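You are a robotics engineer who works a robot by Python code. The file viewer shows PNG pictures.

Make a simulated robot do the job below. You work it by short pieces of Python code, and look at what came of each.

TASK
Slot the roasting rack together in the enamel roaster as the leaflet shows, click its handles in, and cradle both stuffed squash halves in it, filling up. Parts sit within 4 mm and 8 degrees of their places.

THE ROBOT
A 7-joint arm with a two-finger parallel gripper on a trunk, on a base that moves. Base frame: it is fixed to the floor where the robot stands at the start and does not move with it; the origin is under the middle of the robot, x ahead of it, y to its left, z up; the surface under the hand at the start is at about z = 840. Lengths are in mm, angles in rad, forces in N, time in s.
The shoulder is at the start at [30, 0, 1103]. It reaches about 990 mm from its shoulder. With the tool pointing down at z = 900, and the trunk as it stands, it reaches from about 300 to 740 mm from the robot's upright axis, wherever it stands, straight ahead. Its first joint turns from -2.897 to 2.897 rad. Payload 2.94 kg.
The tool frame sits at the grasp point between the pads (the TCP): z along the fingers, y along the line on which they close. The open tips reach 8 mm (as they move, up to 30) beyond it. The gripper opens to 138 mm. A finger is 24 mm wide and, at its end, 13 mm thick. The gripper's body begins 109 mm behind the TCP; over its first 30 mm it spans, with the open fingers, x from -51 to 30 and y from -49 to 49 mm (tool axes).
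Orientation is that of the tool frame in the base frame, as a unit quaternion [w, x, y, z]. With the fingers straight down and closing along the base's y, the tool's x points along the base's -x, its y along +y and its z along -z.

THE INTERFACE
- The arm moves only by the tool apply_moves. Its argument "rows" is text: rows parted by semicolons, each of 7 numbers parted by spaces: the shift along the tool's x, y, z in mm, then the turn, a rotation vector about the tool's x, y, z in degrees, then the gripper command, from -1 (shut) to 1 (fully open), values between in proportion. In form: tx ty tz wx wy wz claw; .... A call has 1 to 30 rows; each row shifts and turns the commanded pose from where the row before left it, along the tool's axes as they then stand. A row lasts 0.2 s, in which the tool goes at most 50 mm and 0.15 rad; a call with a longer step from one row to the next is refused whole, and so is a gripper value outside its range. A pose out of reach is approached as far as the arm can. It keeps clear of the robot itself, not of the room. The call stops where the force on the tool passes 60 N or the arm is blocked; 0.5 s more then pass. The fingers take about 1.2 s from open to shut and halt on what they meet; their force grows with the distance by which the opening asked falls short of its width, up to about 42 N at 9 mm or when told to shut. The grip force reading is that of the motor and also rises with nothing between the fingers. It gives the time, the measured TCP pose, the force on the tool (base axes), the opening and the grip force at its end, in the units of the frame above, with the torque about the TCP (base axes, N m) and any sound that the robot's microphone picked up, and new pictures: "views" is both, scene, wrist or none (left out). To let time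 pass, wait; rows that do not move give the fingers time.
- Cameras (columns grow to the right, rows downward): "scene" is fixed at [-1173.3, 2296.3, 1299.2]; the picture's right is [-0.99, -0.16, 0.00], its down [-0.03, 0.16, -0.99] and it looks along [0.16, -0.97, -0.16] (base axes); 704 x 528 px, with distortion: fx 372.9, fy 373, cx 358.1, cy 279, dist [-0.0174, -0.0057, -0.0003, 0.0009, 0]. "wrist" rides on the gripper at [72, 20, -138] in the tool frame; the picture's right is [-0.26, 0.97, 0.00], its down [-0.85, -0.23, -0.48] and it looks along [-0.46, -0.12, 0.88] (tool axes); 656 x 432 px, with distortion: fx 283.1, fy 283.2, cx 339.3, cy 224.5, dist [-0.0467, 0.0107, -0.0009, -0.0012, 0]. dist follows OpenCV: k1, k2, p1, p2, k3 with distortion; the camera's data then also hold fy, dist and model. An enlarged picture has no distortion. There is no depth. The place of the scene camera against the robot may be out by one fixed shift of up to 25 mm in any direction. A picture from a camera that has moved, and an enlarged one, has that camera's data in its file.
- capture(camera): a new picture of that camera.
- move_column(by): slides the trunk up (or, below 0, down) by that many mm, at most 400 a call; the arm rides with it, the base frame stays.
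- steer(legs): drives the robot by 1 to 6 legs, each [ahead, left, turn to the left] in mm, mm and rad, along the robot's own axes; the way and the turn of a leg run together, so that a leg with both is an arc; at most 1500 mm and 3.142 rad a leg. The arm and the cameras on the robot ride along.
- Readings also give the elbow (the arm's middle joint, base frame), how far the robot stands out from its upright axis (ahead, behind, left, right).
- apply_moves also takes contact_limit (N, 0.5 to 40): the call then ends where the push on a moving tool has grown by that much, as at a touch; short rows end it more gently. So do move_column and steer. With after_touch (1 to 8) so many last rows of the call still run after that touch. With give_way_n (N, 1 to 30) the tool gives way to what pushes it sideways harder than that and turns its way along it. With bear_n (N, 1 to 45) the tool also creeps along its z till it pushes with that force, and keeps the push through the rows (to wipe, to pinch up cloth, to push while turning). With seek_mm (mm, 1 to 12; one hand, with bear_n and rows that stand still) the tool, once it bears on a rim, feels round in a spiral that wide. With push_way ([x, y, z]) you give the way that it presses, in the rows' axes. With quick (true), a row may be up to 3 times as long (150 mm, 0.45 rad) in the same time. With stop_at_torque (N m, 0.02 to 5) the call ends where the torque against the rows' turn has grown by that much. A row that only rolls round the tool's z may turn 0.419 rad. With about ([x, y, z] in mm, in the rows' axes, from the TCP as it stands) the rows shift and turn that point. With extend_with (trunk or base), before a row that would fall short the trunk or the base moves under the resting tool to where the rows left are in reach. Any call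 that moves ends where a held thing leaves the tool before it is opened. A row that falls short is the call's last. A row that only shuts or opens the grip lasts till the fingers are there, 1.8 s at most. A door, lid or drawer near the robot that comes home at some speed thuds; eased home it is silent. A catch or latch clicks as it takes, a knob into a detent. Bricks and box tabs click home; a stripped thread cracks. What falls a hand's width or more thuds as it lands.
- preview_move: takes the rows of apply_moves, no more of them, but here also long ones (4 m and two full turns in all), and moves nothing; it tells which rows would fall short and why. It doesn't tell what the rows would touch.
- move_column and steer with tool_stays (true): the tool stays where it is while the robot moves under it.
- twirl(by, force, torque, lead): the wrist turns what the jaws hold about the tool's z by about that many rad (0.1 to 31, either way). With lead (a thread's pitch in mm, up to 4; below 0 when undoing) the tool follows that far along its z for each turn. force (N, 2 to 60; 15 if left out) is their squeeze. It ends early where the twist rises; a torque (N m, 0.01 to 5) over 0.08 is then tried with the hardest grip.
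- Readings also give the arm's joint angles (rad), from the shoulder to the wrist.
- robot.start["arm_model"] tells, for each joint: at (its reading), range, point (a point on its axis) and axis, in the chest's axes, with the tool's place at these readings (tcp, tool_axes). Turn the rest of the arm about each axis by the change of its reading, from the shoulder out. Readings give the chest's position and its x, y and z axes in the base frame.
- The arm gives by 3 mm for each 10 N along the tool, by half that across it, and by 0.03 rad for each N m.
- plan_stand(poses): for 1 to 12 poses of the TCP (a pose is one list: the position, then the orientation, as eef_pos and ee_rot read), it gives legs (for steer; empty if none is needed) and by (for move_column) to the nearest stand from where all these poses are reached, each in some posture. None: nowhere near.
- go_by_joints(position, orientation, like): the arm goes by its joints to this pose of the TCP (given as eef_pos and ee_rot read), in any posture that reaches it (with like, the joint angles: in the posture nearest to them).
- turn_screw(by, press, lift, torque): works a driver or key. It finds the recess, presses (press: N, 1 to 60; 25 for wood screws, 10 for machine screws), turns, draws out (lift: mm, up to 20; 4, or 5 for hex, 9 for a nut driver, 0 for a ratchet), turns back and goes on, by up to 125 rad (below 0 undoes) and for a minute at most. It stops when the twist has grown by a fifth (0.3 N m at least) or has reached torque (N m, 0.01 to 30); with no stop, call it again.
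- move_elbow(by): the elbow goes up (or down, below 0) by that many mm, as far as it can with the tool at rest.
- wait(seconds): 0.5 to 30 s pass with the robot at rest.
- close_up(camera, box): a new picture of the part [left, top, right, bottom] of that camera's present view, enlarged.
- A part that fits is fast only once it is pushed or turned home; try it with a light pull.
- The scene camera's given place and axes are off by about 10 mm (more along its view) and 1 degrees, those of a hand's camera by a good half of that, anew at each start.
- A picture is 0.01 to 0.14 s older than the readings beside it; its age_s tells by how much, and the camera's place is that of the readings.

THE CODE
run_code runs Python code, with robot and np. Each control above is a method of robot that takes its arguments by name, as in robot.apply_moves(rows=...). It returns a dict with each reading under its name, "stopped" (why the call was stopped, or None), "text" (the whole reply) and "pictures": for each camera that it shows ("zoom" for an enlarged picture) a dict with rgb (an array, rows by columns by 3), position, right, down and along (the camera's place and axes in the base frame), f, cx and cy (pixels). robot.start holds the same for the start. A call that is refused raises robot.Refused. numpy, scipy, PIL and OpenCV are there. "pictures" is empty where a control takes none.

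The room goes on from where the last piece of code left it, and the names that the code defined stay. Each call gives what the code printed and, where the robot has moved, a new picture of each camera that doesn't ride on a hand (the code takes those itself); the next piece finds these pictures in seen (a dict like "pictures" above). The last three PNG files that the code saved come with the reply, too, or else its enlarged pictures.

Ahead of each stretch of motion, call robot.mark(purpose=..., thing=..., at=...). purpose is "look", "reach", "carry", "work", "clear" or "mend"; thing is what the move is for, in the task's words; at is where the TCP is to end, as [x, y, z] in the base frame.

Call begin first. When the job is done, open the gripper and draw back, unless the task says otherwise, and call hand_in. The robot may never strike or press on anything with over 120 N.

Request:
begin()

```text
The code runs in /workdir/runs/start0.
time: 0.0
eef_pos: [415.6, 123.9, 1113.9]
ee_rot: [0.001, -0.001, 1.0, 0.0]
contact_force: [-0.5, 0.4, -0.2]
moment: [0.0, -0.02, 0.01]
grip_width: 137.9
gripper_force: 0.0
joint angles: [-0.41, 0.072, -0.108, 1.808, 0.007, 1.262, 0.3]
elbow: [85.3, 18.1, 1456.9]
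trunk travel left (down, up): [-323.0, 131.0]
robot x, y, heading: [-0.5, -0.9, 0.004]
stands out: [466.0, 283.0, 283.0, 283.0]
chest position: [0.2, 0.9, 1102.2]
chest axes: [[1.0, 0.0, 0.0], [0.0, 1.0, 0.0], [0.0, 0.0, 1.0]]
at 0 s; pictures: scene
```

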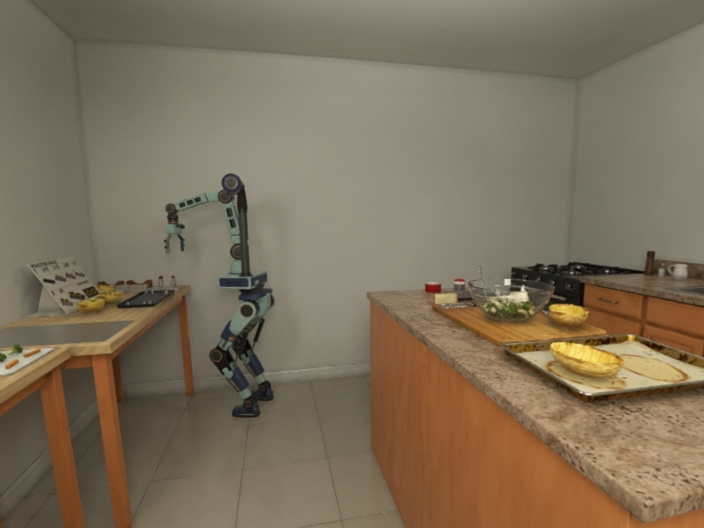

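```python
from PIL import Image
import cv2
print({k:v for k,v in robot.start.items() if k not in ('pictures','text')})
def save(p,name,s=1):
    im=Image.fromarray(p['rgb'] if isinstance(p,dict) else p)
    if s!=1: im=im.resize((int(im.width*s),int(im.height*s)),Image.LANCZOS)
    im.save(name)
r=robot.close_up(camera='scene',box=[10,230,210,350]); save(r['pictures']['zoom'],'a.png')
w=robot.capture(camera='wrist'); save(w['pictures']['wrist'],'b.png',2)
print({k:v for k,v in w['pictures']['wrist'].items() if k!='rgb'})
print({k:v for k,v in r['pictures']['zoom'].items() if k!='rgb'}, r['pictures']['zoom']['rgb'].shape)
```

```text
{'stopped': None, 'time': 0.0, 'eef_pos': [415.6, 123.9, 1113.9], 'ee_rot': [0.001, -0.001, 1.0, 0.0], 'contact_force': [-0.5, 0.4, -0.2], 'moment': [0.0, -0.02, 0.01], 'grip_width': 137.9, 'gripper_force': 0.0, 'joint angles': [-0.41, 0.072, -0.108, 1.808, 0.007, 1.262, 0.3], 'elbow': [85.3, 18.1, 1456.9], 'trunk travel left (down, up)': [-323.0, 131.0], 'robot x, y, heading': [-0.5, -0.9, 0.004], 'stands out': [466.0, 283.0, 283.0, 283.0], 'chest position': [0.2, 0.9, 1102.2], 'chest axes': [[1.0, 0.0, 0.0], [0.0, 1.0, 0.0], [0.0, 0.0, 1.0]], 'arm_model': {'at': [-0.40998, 0.07191, -0.10804, 1.80746, 0.00785, 1.26205, 0.2995], 'range': [[-2.86234, 2.86234], [-1.46608, 2.05949], [-2.56563, 2.56563], [0.03491, 2.56563], [-2.86234, 2.86234], [-2.00713, 2.00713], [-3.00197, 3.00197]], 'point': [[30.0, 0.0, -140.0], [30.0, 0.0, 0.0], [37.1, 3.1, 107.7], [86.3, 20.5, 356.6], [198.1, 55.3, 355.2], [414.8, 122.3, 283.0], [414.8, 122.3, 213.0]], 'axis': [[0.0, 0.0, -1.0], [-0.3985, 0.9172, 0.0], [0.066, 0.0287, 0.9974], [-0.2976, 0.9546, -0.0077], [0.9104, 0.2814, -0.3034], [-0.2954, 0.9554, -0.0003], [0.0006, -0.0002, -1.0]], 'slides': [False, False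, False, False, False, False, False], 'tcp': [415.0, 122.2, 11.0], 'tool_axes': [[-1.0, -0.0004, -0.0006], [-0.0004, 1.0, -0.0002], [0.0006, -0.0002, -1.0]]}}
{'position': array([ 341.9,  142.4, 1252.3]), 'right': array([2.609e-01, 9.654e-01, 4.000e-04]), 'down': array([ 0.8482, -0.2294,  0.4773]), 'along': array([ 0.461 , -0.1242, -0.8787]), 'f': 283.1, 'cx': 339.3, 'cy': 224.5, 'fy': 283.2, 'dist': array([-0.0467,  0.0107, -0.0009, -0.0012,  0.    ]), 'model': 'radial', 'age_s': 0.032}
{'position': array([-1173.3,  2296.3,  1299.2]), 'right': array([-0.9867, -0.1625,  0.    ]), 'down': array([-0.0267,  0.1623, -0.9864]), 'along': array([ 0.1603, -0.9733, -0.1644]), 'f': 1261.6, 'cx': 1207.1, 'cy': 223.7, 'age_s': 0.029} (525, 704, 3)
at 0 s; pictures: a.png, b.png
```

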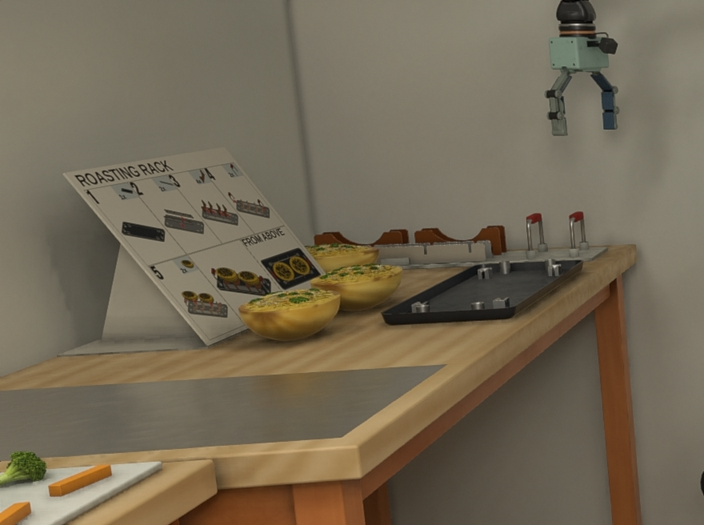

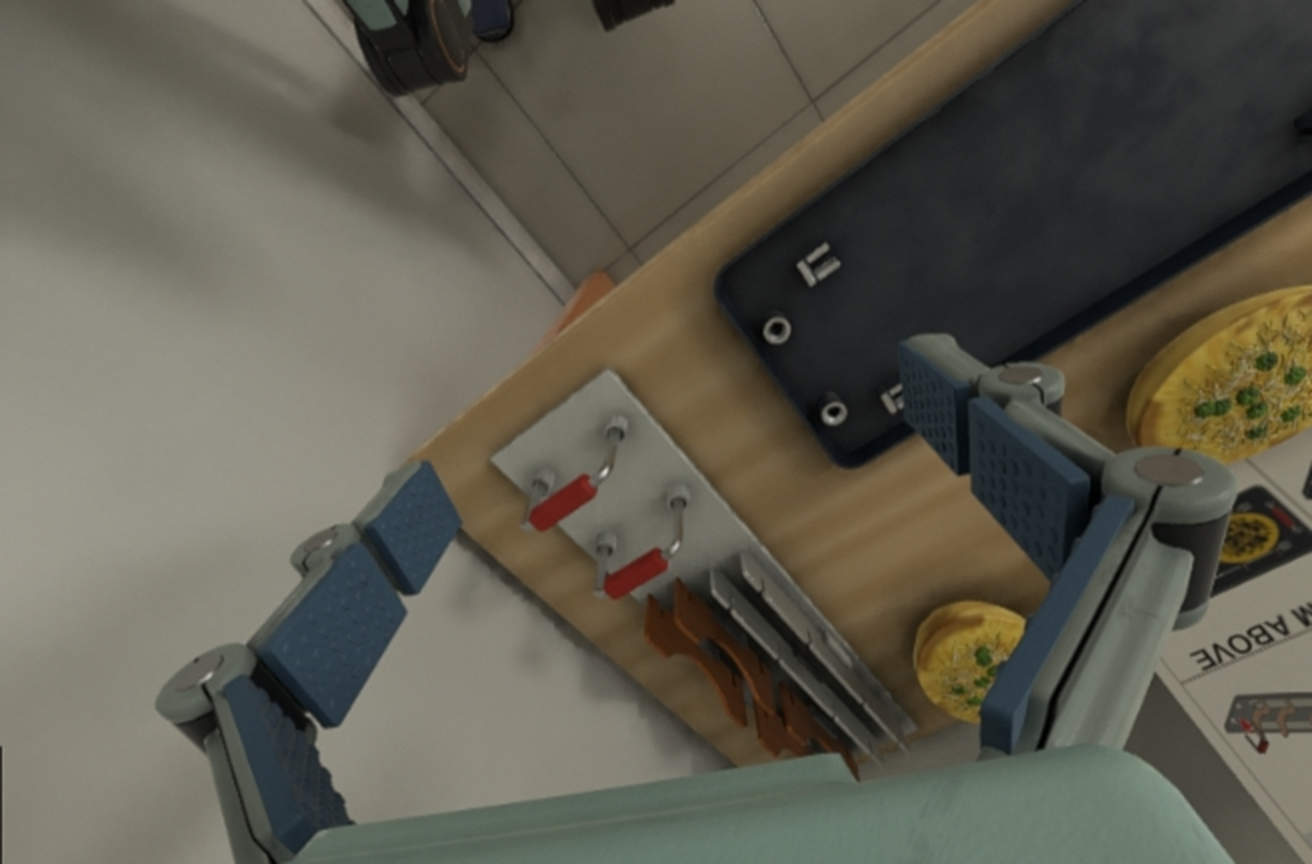

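```python
r=robot.close_up(camera='scene',box=[22,252,112,320]); save(r['pictures']['zoom'],'a.png',1.6)
r=robot.close_up(camera='scene',box=[90,262,200,320]); save(r['pictures']['zoom'],'b.png',1.6)
r=robot.close_up(camera='wrist',box=[230,170,490,400]); save(r['pictures']['zoom'],'c.png',1.6)
W0=w['pictures']['wrist']
```

```text
at 0 s; pictures: a.png, b.png, c.png
```

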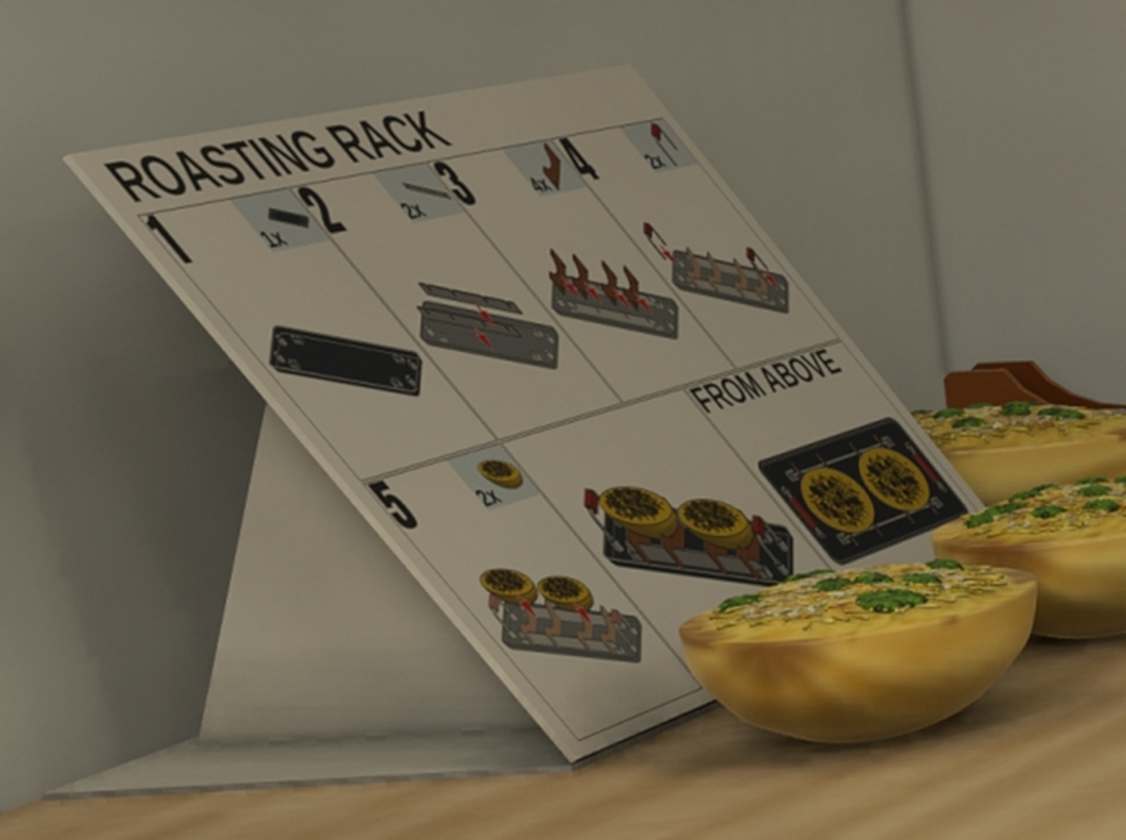

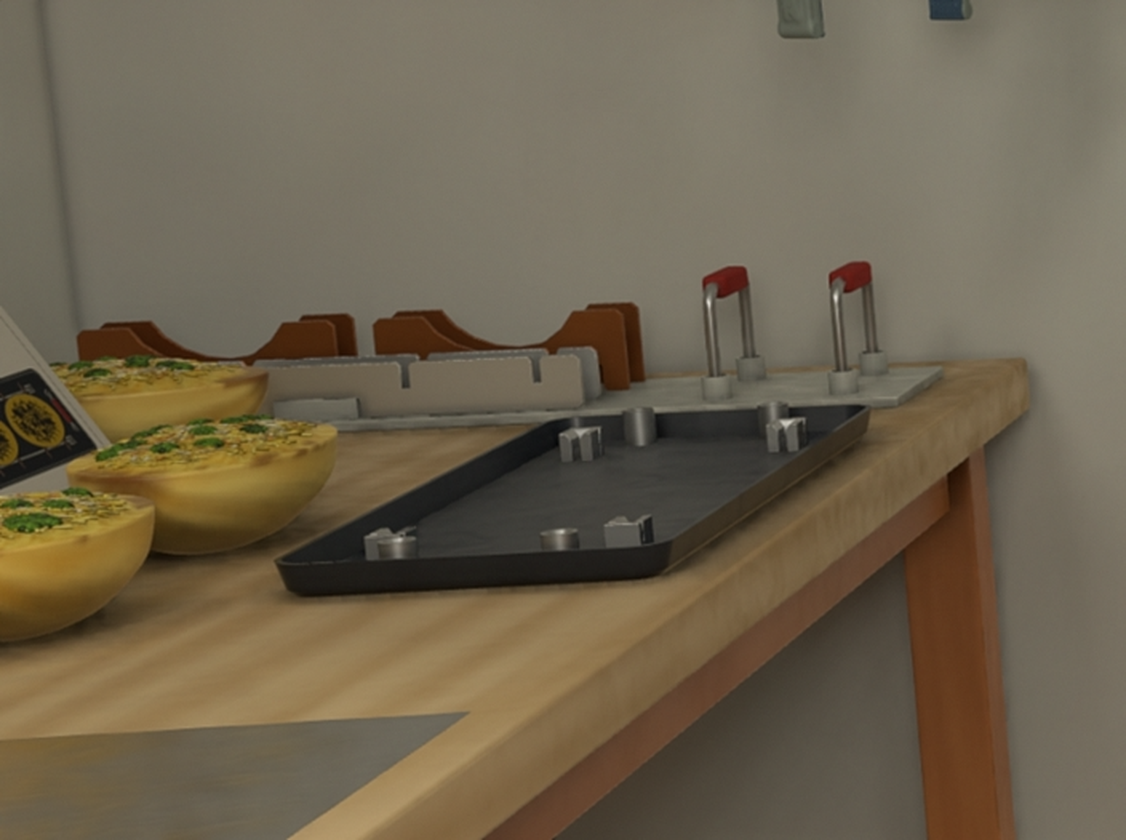

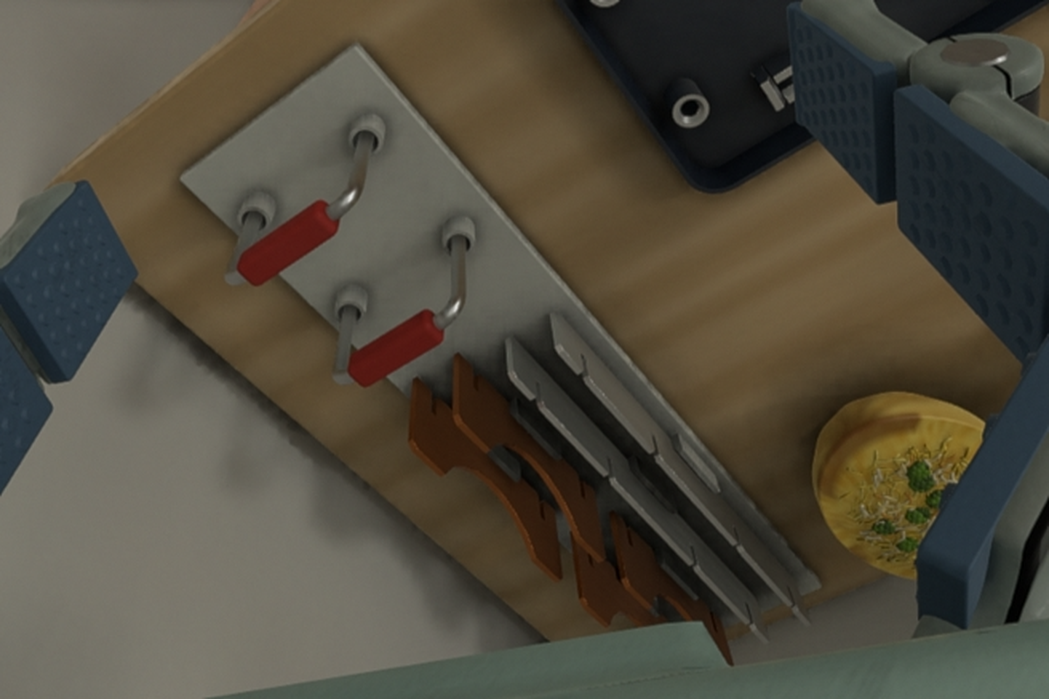

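```python
from scipy.spatial.transform import Rotation as Rot
def camR(p): 
    R=np.array([p['right'],p['down'],p['along']]).T
    U,S,Vt=np.linalg.svd(R); return U@Vt
def proj(p,X):
    X=np.atleast_2d(np.array(X,float))
    Xc=(X-np.array(p['position']))@camR(p)
    x=Xc[:,0]/Xc[:,2]; y=Xc[:,1]/Xc[:,2]
    if 'dist' in p and p['dist'] is not None:
        k1,k2,p1,p2,k3=p['dist']; r2=x*x+y*y
        rad=1+k1*r2+k2*r2*r2+k3*r2**3
        x,y=x*rad+2*p1*x*y+p2*(r2+2*x*x), y*rad+p1*(r2+2*y*y)+2*p2*x*y
    uv=np.stack([p['f']*x+p['cx'],p.get('fy',p['f'])*y+p['cy']],1)
    uv[Xc[:,2]<=1]=-1e4
    return uv
def ray(p,uv):
    uv=np.atleast_2d(np.array(uv,float))
    K=np.array([[p['f'],0,p['cx']],[0,p.get('fy',p['f']),p['cy']],[0,0,1]])
    d=np.array(p['dist'],float) if 'dist' in p and p['dist'] is not None else np.zeros(5)
    n=cv2.undistortPointsIter(uv.reshape(-1,1,2),K,d,None,None,(cv2.TERM_CRITERIA_COUNT|cv2.TERM_CRITERIA_EPS,50,1e-9)).reshape(-1,2)
    v=np.c_[n,np.ones(len(n))]@camR(p).T
    return v/np.linalg.norm(v,axis=1)[:,None]
def onz(p,uv,z):
    v=ray(p,uv); o=np.array(p['position'])
    return o+v*((z-o[2])/v[:,2])[:,None]
def tri(obs):
    A=np.zeros((3,3));b=np.zeros(3)
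    for p,uv in obs:
        v=ray(p,uv)[0];M=np.eye(3)-np.outer(v,v);A+=M;b+=M@np.array(p['position'])
    X=np.linalg.solve(A,b)
    return X,[np.round(proj(p,X)[0]-uv,1) for p,uv in obs]
def ortho(p,x0,x1,y0,y1,z,s=1.0,grid=50):
    # picture up = +x, picture left = +y
    xs=np.arange(x1,x0,-1/s); ys=np.arange(y1,y0,-1/s)
    XX,YY=np.meshgrid(xs,ys,indexing='ij')
    uv=proj(p,np.c_[XX.ravel(),YY.ravel(),np.full(XX.size,z)]).astype(np.float32)
    im=cv2.remap(p['rgb'],uv[:,0].reshape(XX.shape),uv[:,1].reshape(XX.shape),cv2.INTER_CUBIC)
    im=np.ascontiguousarray(im)
    if grid:
        ov=im.copy()
        for gx in np.arange(np.ceil(x0/grid)*grid,x1,grid):
            r_=int(round((x1-gx)*s)); cv2.line(ov,(0,r_),(im.shape[1],r_),(0,255,255),1); cv2.putText(im,str(int(gx)),(2,r_-2),0,0.4,(255,255,0),1);cv2.putText(ov,str(int(gx)),(2,r_-2),0,0.4,(255,255,0),1)
        for gy in np.arange(np.ceil(y0/grid)*grid,y1,grid):
            c=int(round((y1-gy)*s)); cv2.line(ov,(c,0),(c,im.shape[0]),(0,255,255),1); cv2.putText(im,str(int(gy)),(c+2,12),0,0.4,(255,255,0),1);cv2.putText(ov,str(int(gy)),(c+2,12),0,0.4,(255,255,0),1)
        im=cv2.addWeighted(im,0.75,ov,0.25,0)
    return im
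save(ortho(W0,150,1100,-400,700,840,1.0),'a.png')
r=robot.close_up(camera='wrist',box=[500,100,656,400]); save(r['pictures']['zoom'],'b.png',1.6)
r=robot.close_up(camera='scene',box=[70,272,130,317]); save(r['pictures']['zoom'],'c.png',1.6)
```

```text
at 0 s; pictures: a.png, b.png, c.png
```

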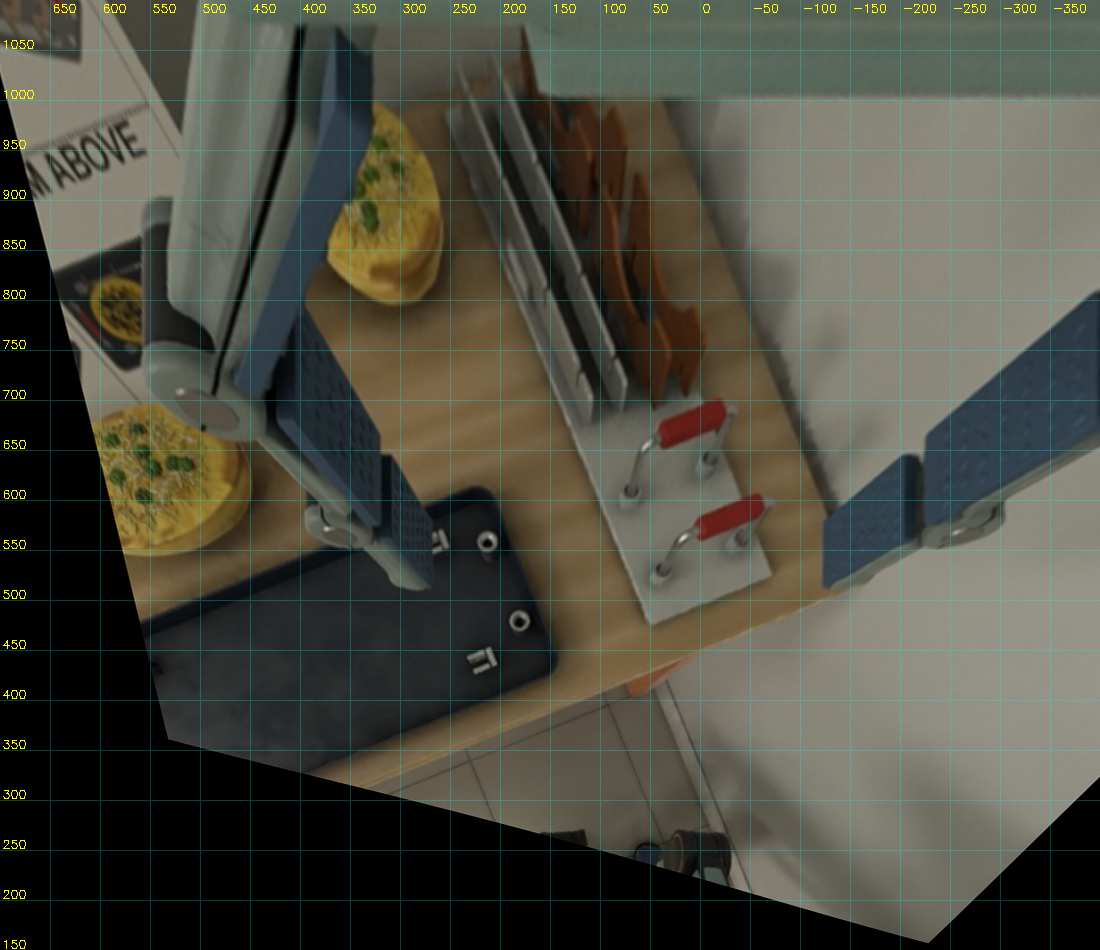

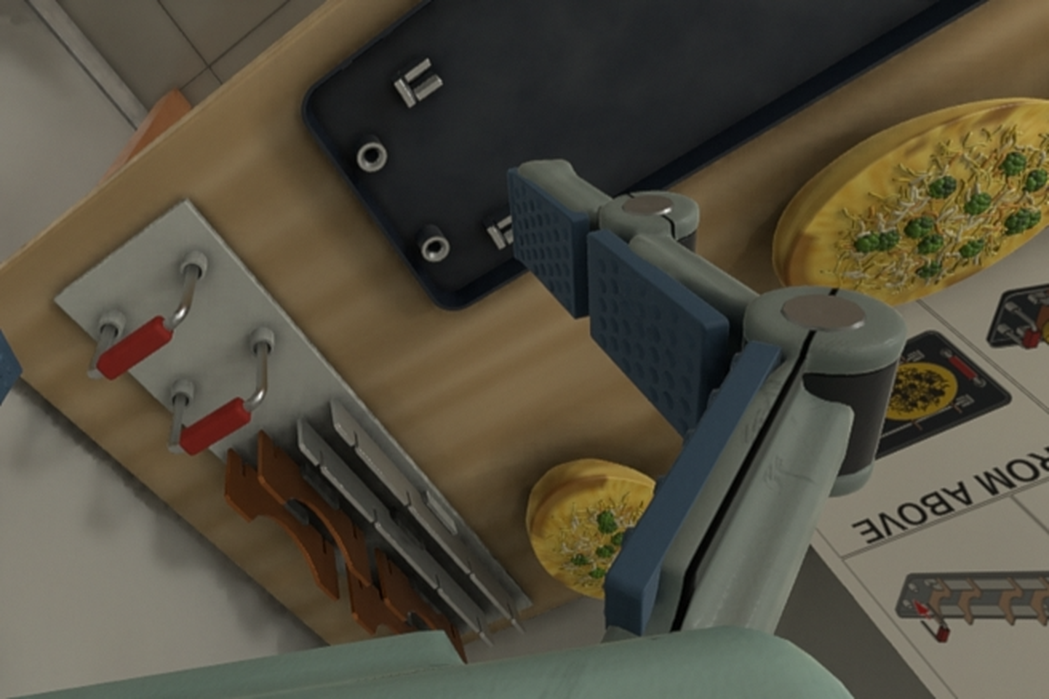

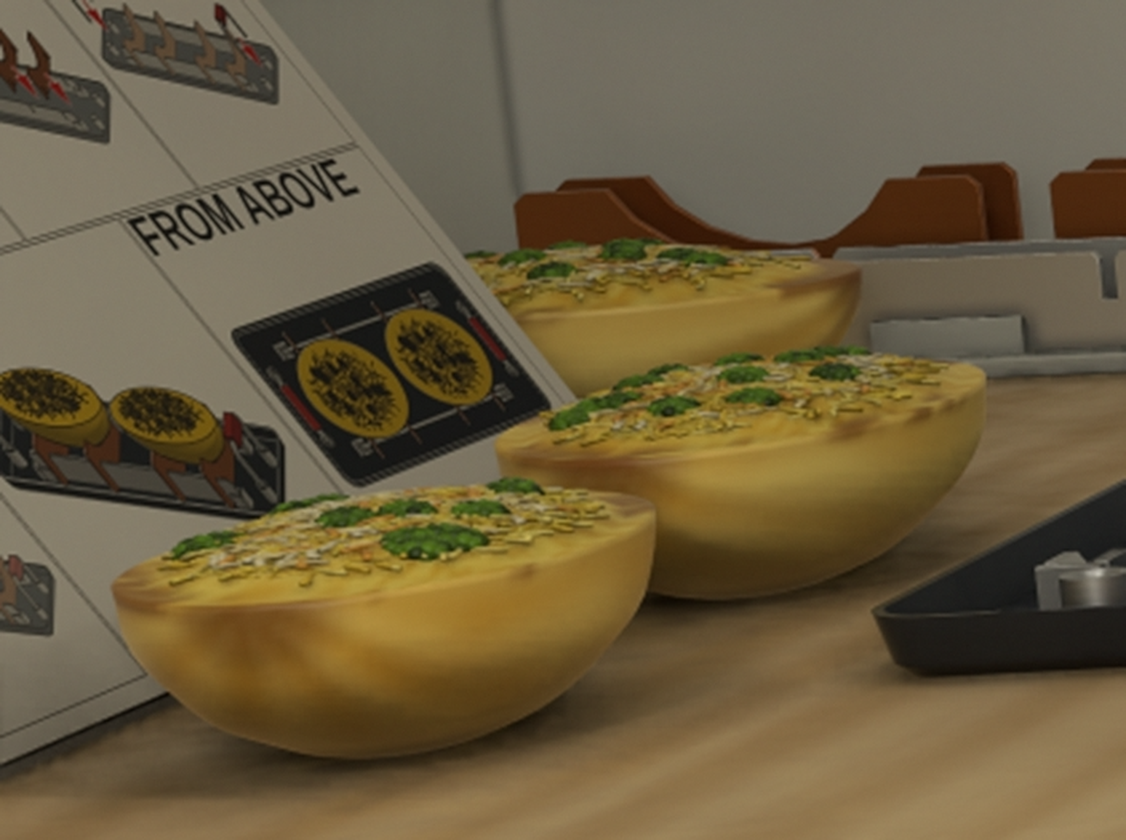

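```python
def zoom(box,cam='wrist'):
    return robot.close_up(camera=cam,box=[int(round(b)) for b in box])['pictures']['zoom']
Z0={}
Z0['parts']=zoom([305,268,485,395]); save(Z0['parts'],'a.png',2)
Z0['sock']=zoom([340,110,520,235]); save(Z0['sock'],'b.png',2)
Z0['hand']=zoom([230,180,410,305]); save(Z0['hand'],'c.png',2)
for k in Z0: print(k,Z0[k]['rgb'].shape,{a:b for a,b in Z0[k].items() if a!='rgb'})
```

```text
parts (437, 656, 3) {'position': array([ 341.9,  142.4, 1252.3]), 'right': array([2.609e-01, 9.654e-01, 4.000e-04]), 'down': array([ 0.8482, -0.2294,  0.4773]), 'along': array([ 0.461 , -0.1242, -0.8787]), 'f': 937.3, 'cx': 136.8, 'cy': -144.4, 'age_s': 0.032}
sock (437, 656, 3) {'position': array([ 341.9,  142.4, 1252.3]), 'right': array([2.609e-01, 9.654e-01, 4.000e-04]), 'down': array([ 0.8482, -0.2294,  0.4773]), 'along': array([ 0.461 , -0.1242, -0.8787]), 'f': 966.6, 'cx': 10.0, 'cy': 400.3, 'age_s': 0.032}
hand (437, 656, 3) {'position': array([ 341.9,  142.4, 1252.3]), 'right': array([2.609e-01, 9.654e-01, 4.000e-04]), 'down': array([ 0.8482, -0.2294,  0.4773]), 'along': array([ 0.461 , -0.1242, -0.8787]), 'f': 982.1, 'cx': 395.5, 'cy': 155.1, 'age_s': 0.032}
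at 0 s; pictures: a.png, b.png, c.png
```

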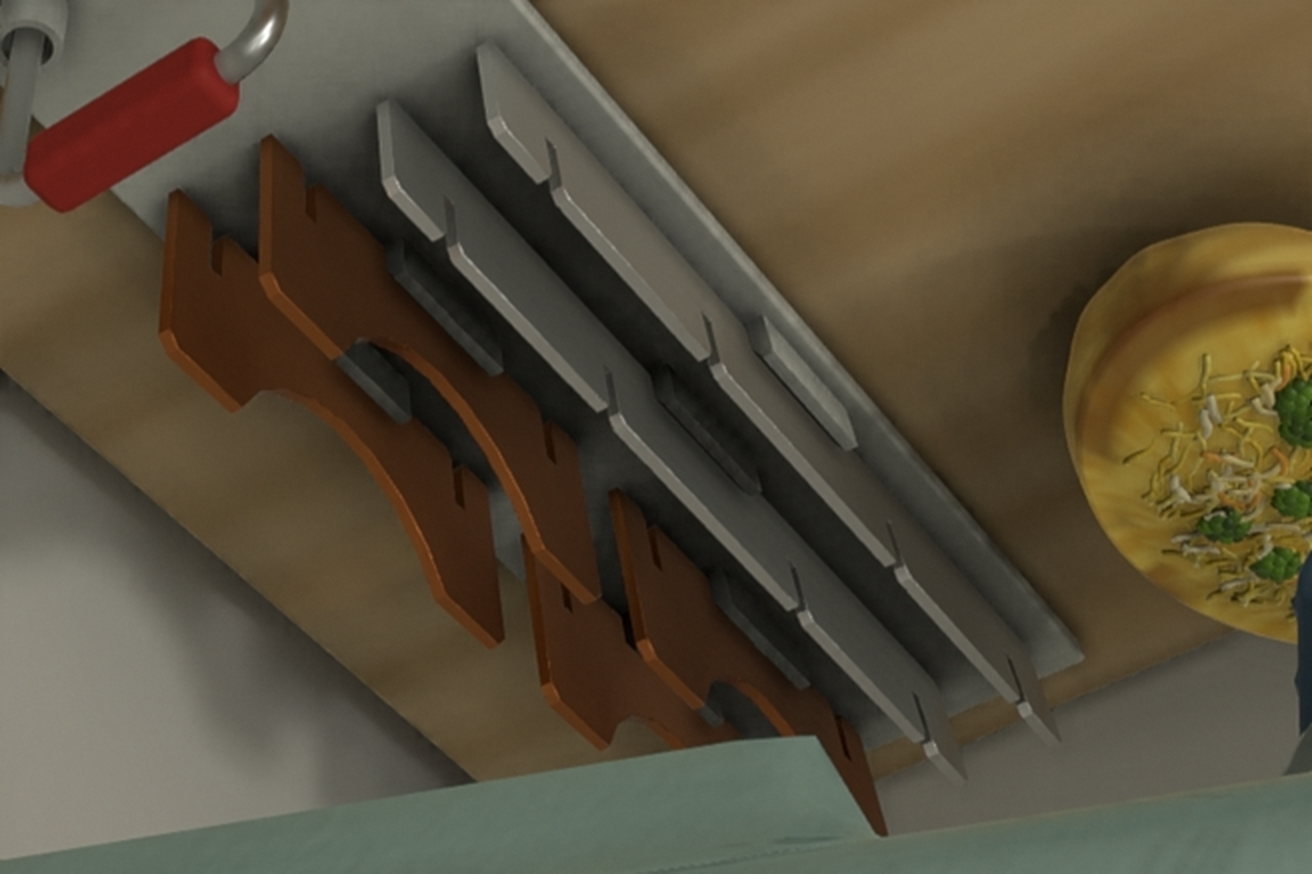

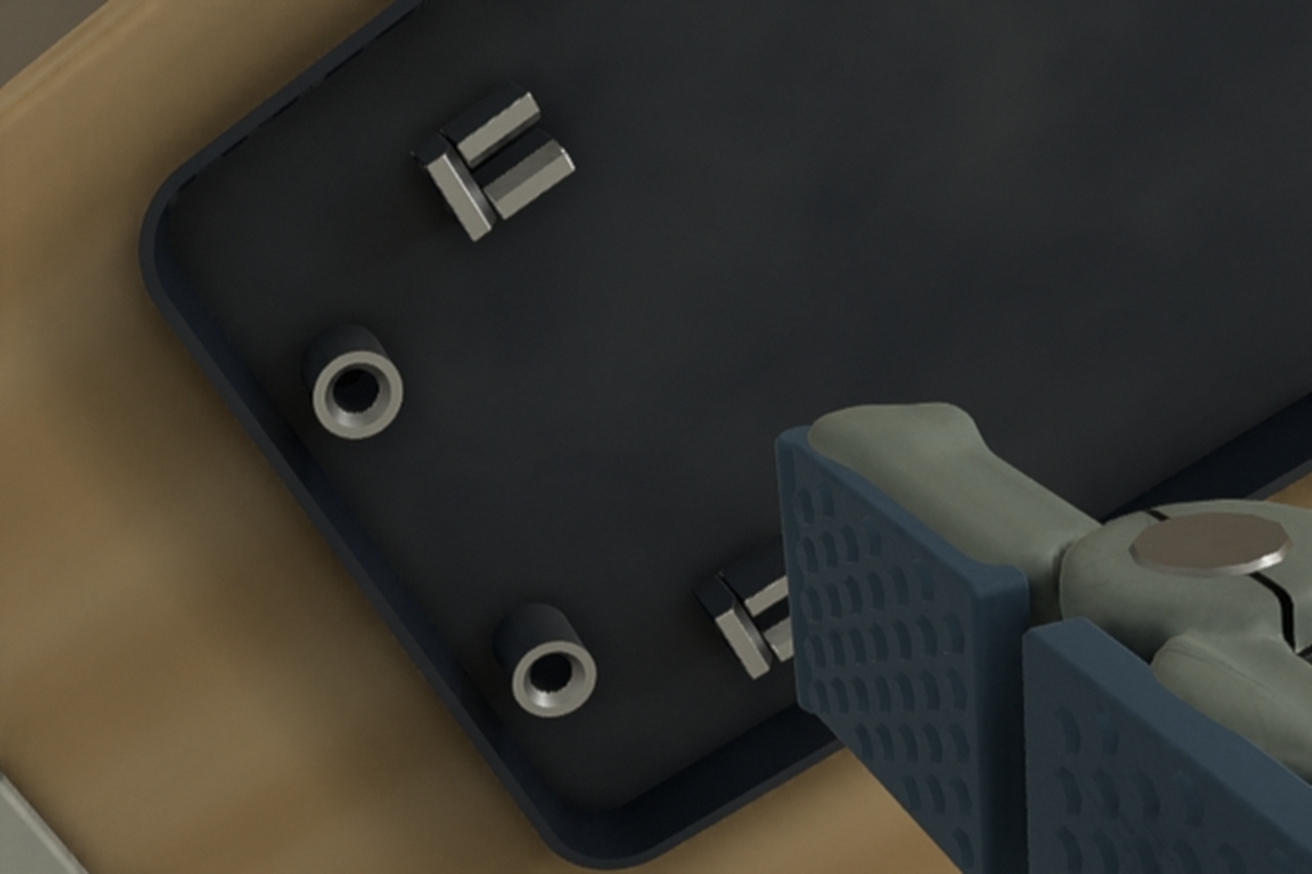

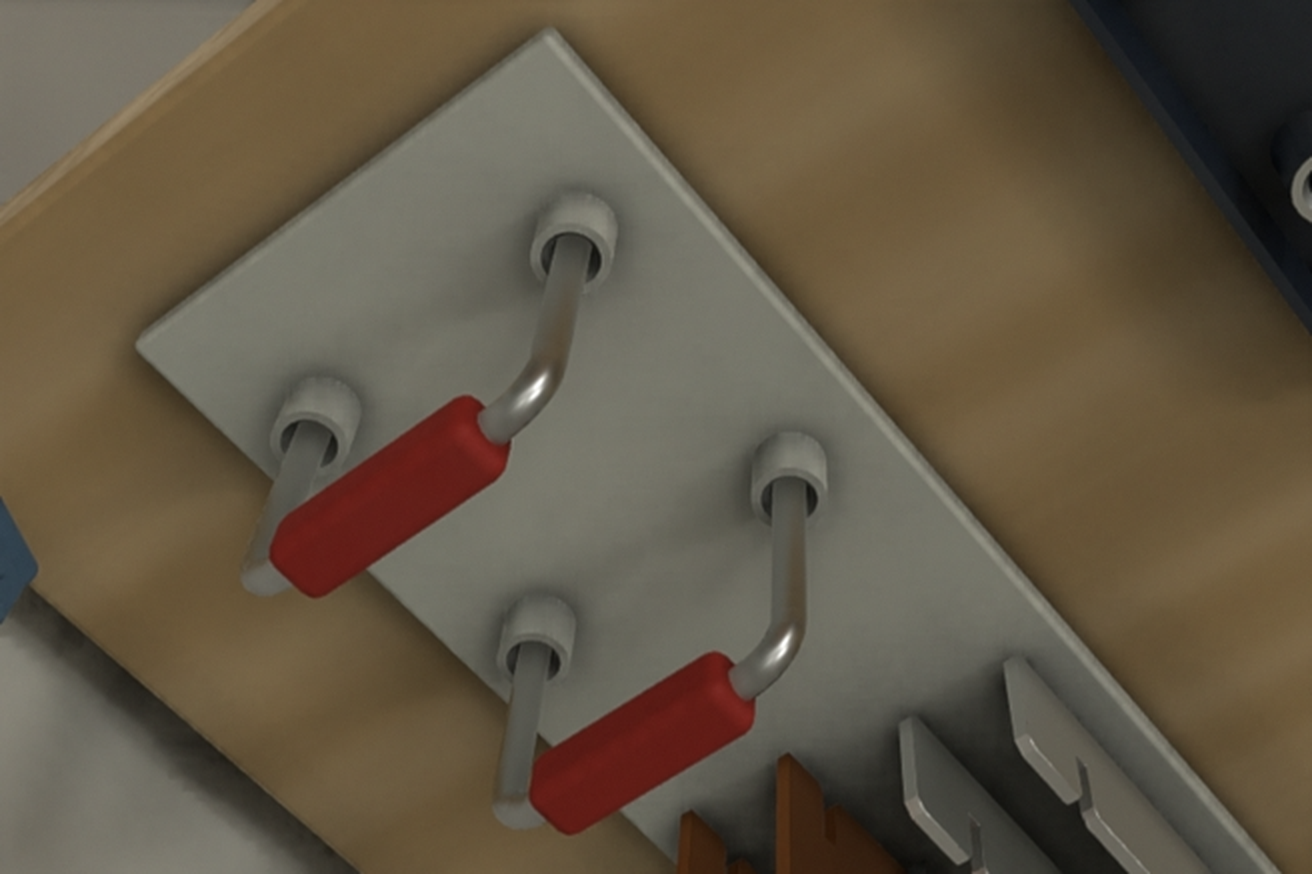

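```python
np.set_printoptions(precision=1,suppress=True,linewidth=160)
def P(p,uv,z,s=2): return onz(p,(np.array(uv,float)+0.5)/s-0.5,z)
a=P(Z0['hand'],[[552,30],[137,345],[1270,862]],844); print(a)
d=a[2]-a[0]; print(np.degrees(np.arctan2(d[1],d[0])), np.linalg.norm(a[1]-a[0]))
d=a[0]-a[1]; print(np.degrees(np.arctan2(d[1],d[0]))-90)
TH=np.radians(22)
def T(X):
    X=np.atleast_2d(X); c,s=np.cos(TH),np.sin(TH)
    return np.c_[c*X[:,0]+s*X[:,1],-s*X[:,0]+c*X[:,1],X[:,2]]
def B(X):
    X=np.atleast_2d(np.array(X,float)); c,s=np.cos(TH),np.sin(TH)
    return np.c_[c*X[:,0]-s*X[:,1],s*X[:,0]+c*X[:,1],X[:,2]]
print('tray',T(a), T(P(Z0['parts'],[[1083,657]],844)))
p=Z0['parts']
print('bottom corners',T(P(p,[[483,45],[384,102],[268,137],[175,192],[615,492],[527,538]],844)))
for z in (875,880,885,890): print(z,T(P(p,[[497,135],[391,193],[1058,742],[962,780]],z)).tolist())
for z in (900,905,910,915): print(z,np.round(T(P(p,[[268,293],[168,350],[590,602],[494,646],[645,655],[548,697]],z))).tolist())
print('table edge',T(P(W0,[[420,450],[700,245],[980,0]],840)))
print('right edge',T(P(W0,[[470,540],[730,765]],840)))
print('wall base',T(P(W0,[[305,0],[565,300]],0)))
print('sock',T(P(Z0['sock'],[[358,394],[554,678],[480,178],[757,622]],865)))
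S0=robot.start['pictures']['scene']
print('scene floor', T(onz(S0,[[200,392],[360,376],[120,400],[0,548]],0)))
print('squash',T(onz(S0,[[92,301],[111,293],[106,287]],895)))
print('leaflet',T(onz(S0,[[69,316],[27,319]],840)))
```

```text
[[474.7  52.2 844. ]
 [524.3 -68.6 844. ]
 [760.  167.9 844. ]]
22.07061778860138 130.63432431011887
22.32066193503171
tray [[ 459.7 -129.4  844. ]
 [ 460.4 -260.   844. ]
 [ 767.6 -129.   844. ]] [[1007.  -131.3  844. ]]
bottom corners [[ 664.9 -146.9  844. ]
 [ 664.8 -180.2  844. ]
 [ 655.4 -213.7  844. ]
 [ 655.6 -247.5  844. ]
 [ 840.1 -214.4  844. ]
 [ 841.5 -249.1  844. ]]
875 [[669.3045416566475, -149.1459196827623, 875.0], [668.9217645839547, -182.8201015928543, 875.0], [993.8535939421472, -146.64653743062854, 875.0], [993.3875884923323, -181.13544601134421, 875.0]]
880 [[665.3427552416218, -147.11704469887445, 880.0], [664.9650507513925, -180.3449745295855, 880.0], [985.5908659383923, -144.65078439548356, 880.0], [985.1310360179946, -178.6826440949282, 880.0]]
885 [[661.3809688265961, -145.08816971498666, 885.0], [661.0083369188303, -177.86984746631668, 885.0], [977.3281379346375, -142.65503136033863, 885.0], [976.8744835436569, -176.22984217851214, 885.0]]
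890 [[657.4191824115705, -143.0592947310989, 890.0], [657.051623086268, -175.39472040304784, 890.0], [969.0654099308827, -140.6592783251936, 890.0], [968.6179310693192, -173.7770402620961, 890.0]]
900 [[658.0, -215.0, 900.0], [658.0, -249.0, 900.0], [811.0, -215.0, 900.0], [811.0, -248.0, 900.0], [841.0, -215.0, 900.0], [840.0, -249.0, 900.0]]
905 [[654.0, -212.0, 905.0], [654.0, -245.0, 905.0], [805.0, -212.0, 905.0], [804.0, -245.0, 905.0], [834.0, -212.0, 905.0], [834.0, -245.0, 905.0]]
910 [[650.0, -209.0, 910.0], [650.0, -242.0, 910.0], [798.0, -209.0, 910.0], [798.0, -241.0, 910.0], [828.0, -209.0, 910.0], [827.0, -242.0, 910.0]]
915 [[646.0, -206.0, 915.0], [646.0, -238.0, 915.0], [792.0, -206.0, 915.0], [792.0, -238.0, 915.0], [821.0, -206.0, 915.0], [820.0, -238.0, 915.0]]
table edge [[ 418.8 -304.   840. ]
 [ 428.8  -21.8  840. ]
 [ 415.3  194.8  840. ]]
right edge [[ 508.8 -340.3  840. ]
 [ 934.6 -345.   840. ]]
wall base [[-228.6 -387.1    0. ]
 [ 461.6 -380.4    0. ]]
sock [[504.3 -10.6 865. ]
 [584.6 -10.5 865. ]
 [482.3  31.2 865. ]
 [599.5  31.3 865. ]]
scene floor [[ 363.  -243.7    0. ]
 [-879.9 -267.     0. ]
 [ 907.9 -227.6    0. ]
 [ 905.5 1051.4    0. ]]
squash [[661.2 558.9 895. ]
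 [651.  361.1 895. ]
 [754.8 158.7 895. ]]
leaflet [[739.7 622.2 840. ]
 [905.8 642.7 840. ]]
at 0 s; pictures: none, as the robot has not moved
```

```python
def Rtool(psi=0,tilt=0):
    # psi: yaw in the table frame (deg); tilt>0: fingers point away from the camera side
    return Rot.from_euler('z',TH+np.radians(psi)).as_matrix()@Rot.from_euler('y',-np.radians(tilt)).as_matrix()@np.diag([-1.,1,-1])
def quat(R):
    q=Rot.from_matrix(R).as_quat(); return [q[3],q[0],q[1],q[2]]
def Rq(q): return Rot.from_quat([q[1],q[2],q[3],q[0]]).as_matrix()
def pose(v,psi=0,tilt=0): return [float(x) for x in list(B(v)[0])+quat(Rtool(psi,tilt))]
print(Rtool(0,20)[:,2])
for ps in ([pose([825,-147,890]),pose([825,-180,950]),pose([482,185,890],90),pose([600,185,890],90),pose([914,-248,890]),pose([542,380,920])],
           [pose([825,-147,890]),pose([825,-180,950]),pose([482,185,890],90),pose([600,185,890],90),pose([914,-248,890],0,20),pose([542,380,920])]):
    print(robot.plan_stand(poses=ps)['text'])
save(zoom([150,160,330,430],'scene'),'a.png',1.6)
save(zoom([150,200,210,260],'scene'),'b.png',1.6)
save(zoom([420,260,704,420],'scene'),'c.png',1.6)
```

```text
[ 0.3  0.1 -0.9]
legs: [[450.0, 225.0, 0.0], [0.0, 0.0, 1.571]]
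by: -300.0
legs: [[225.0, 75.0, 0.0]]
by: 0.0
at 0 s; pictures: scene, a.png, b.png, c.png
```

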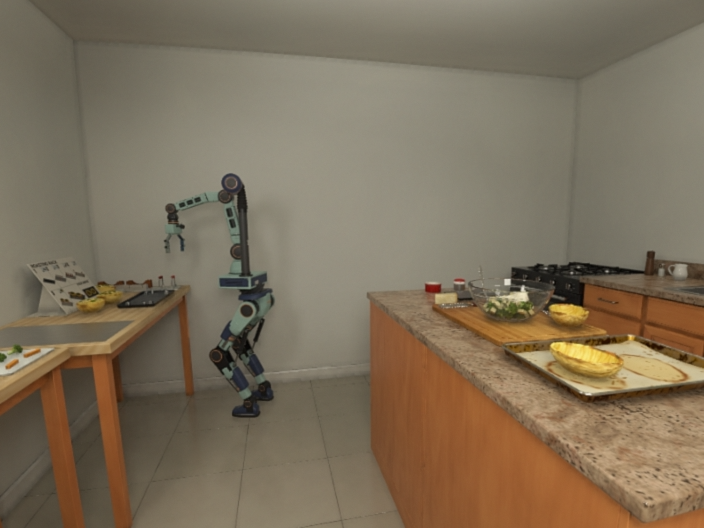

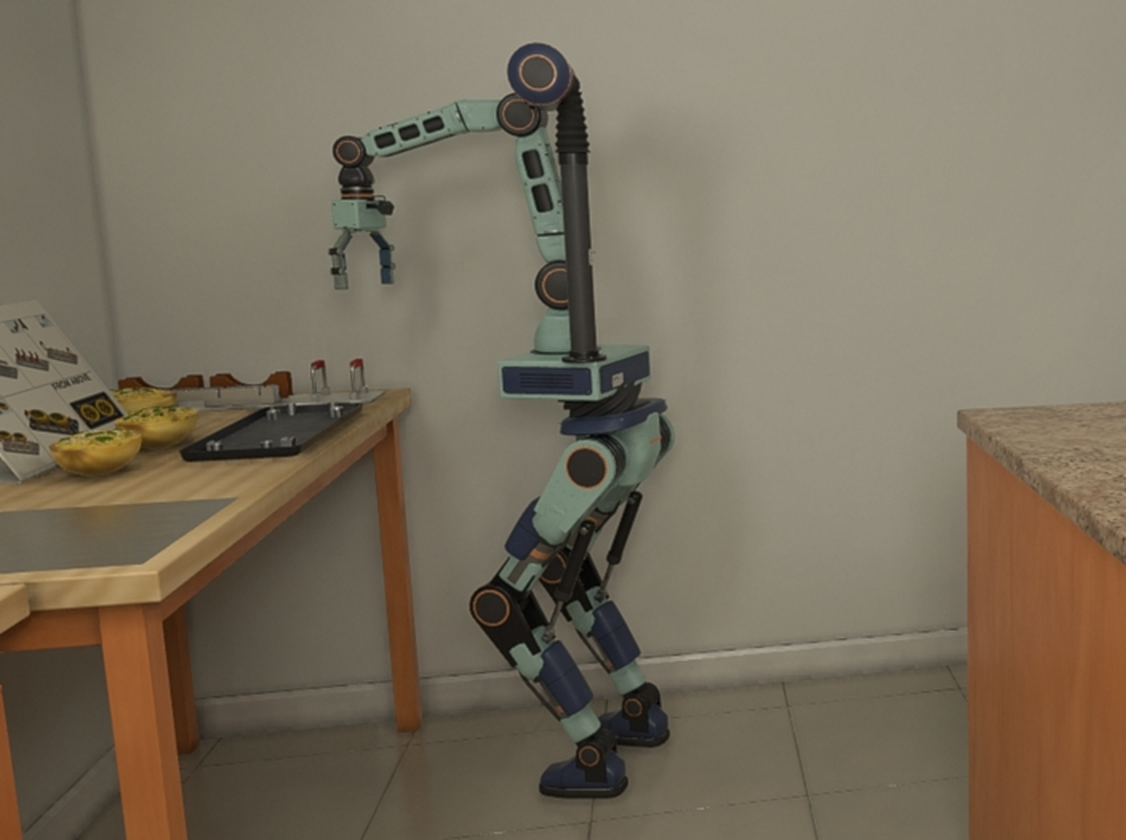

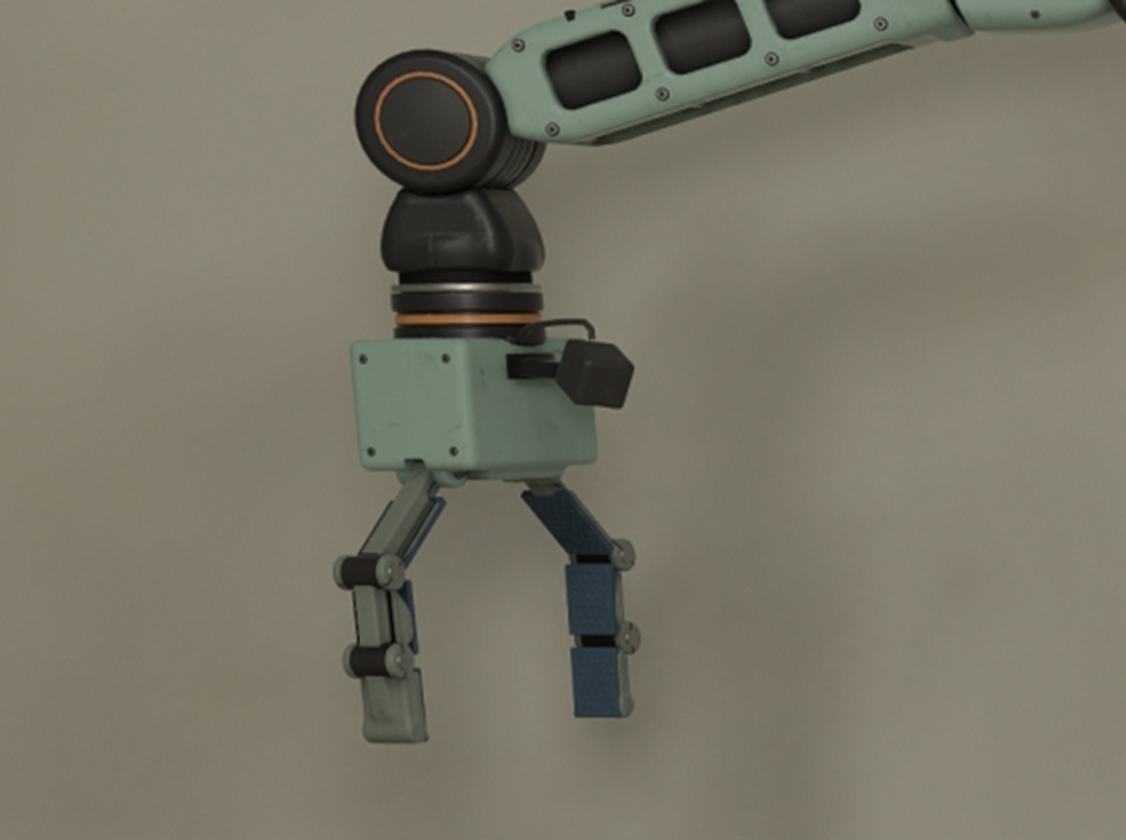

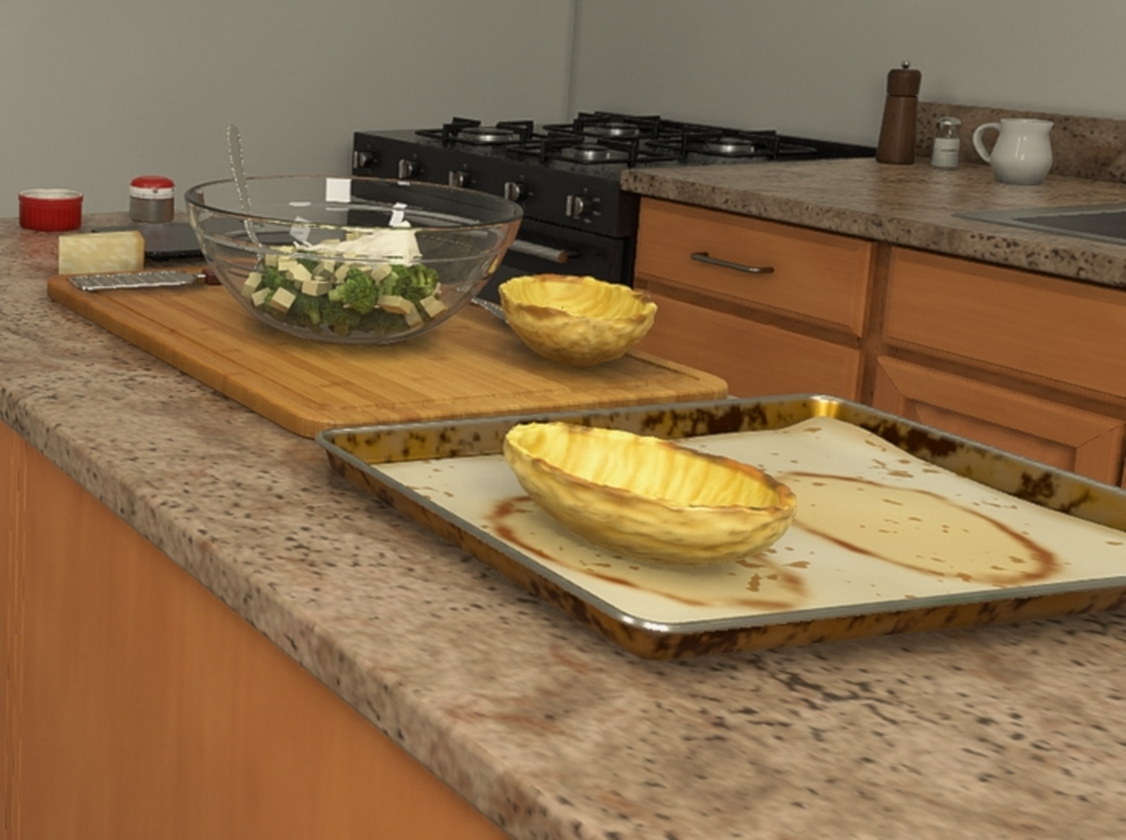

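```python
import time
def mosaic(n=4):
    ps=[]
    W_,H_=656,432
    for i in range(n):
        for j in range(n):
            ps.append(zoom([max(0,j*W_/n-3),max(0,i*H_/n-2),min(W_,(j+1)*W_/n+3),min(H_,(i+1)*H_/n+2)]))
    f=283.1*n; cx=365.*n; cy=245.*n; Wm,Hm=int(710*n),int(470*n)
    out=np.zeros((Hm,Wm,3),np.uint8)
    for p in ps:
        s=f/p['f']; M=np.array([[s,0,cx-s*p['cx']],[0,s,cy-s*p['cy']]])
        im=cv2.warpAffine(p['rgb'],M,(Wm,Hm),flags=cv2.INTER_CUBIC,borderMode=cv2.BORDER_REPLICATE)
        m=np.zeros(p['rgb'].shape[:2],np.uint8); m[2:-2,2:-2]=1
        m=cv2.warpAffine(m,M,(Wm,Hm),flags=cv2.INTER_NEAREST)>0
        out[m]=im[m]
    q={k:ps[0][k] for k in ('position','right','down','along')}; q.update(f=f,cx=cx,cy=cy,rgb=out)
    return q
t=time.time(); M0=mosaic(); print(time.time()-t)
M0['pos']=np.array(robot.start['eef_pos']); M0['R']=Rq(robot.start['ee_rot'])
save(M0,'a.png',0.5)
print({k:v for k,v in w.items() if k!='pictures'})
np.set_printoptions(precision=4,suppress=True,linewidth=160)
print(M0['R'].T@(M0['position']-M0['pos'])); print(M0['R'].T@camR(M0))
```

```text
14.211418867111206
{'stopped': None, 'text': 'taken', 'taken': ''}
[  73.3859   18.6471 -138.5471]
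[[-0.2628 -0.8487 -0.4589]
 [ 0.9648 -0.2311 -0.1251]
 [ 0.0001 -0.4757  0.8796]]
at 0 s; pictures: a.png
```

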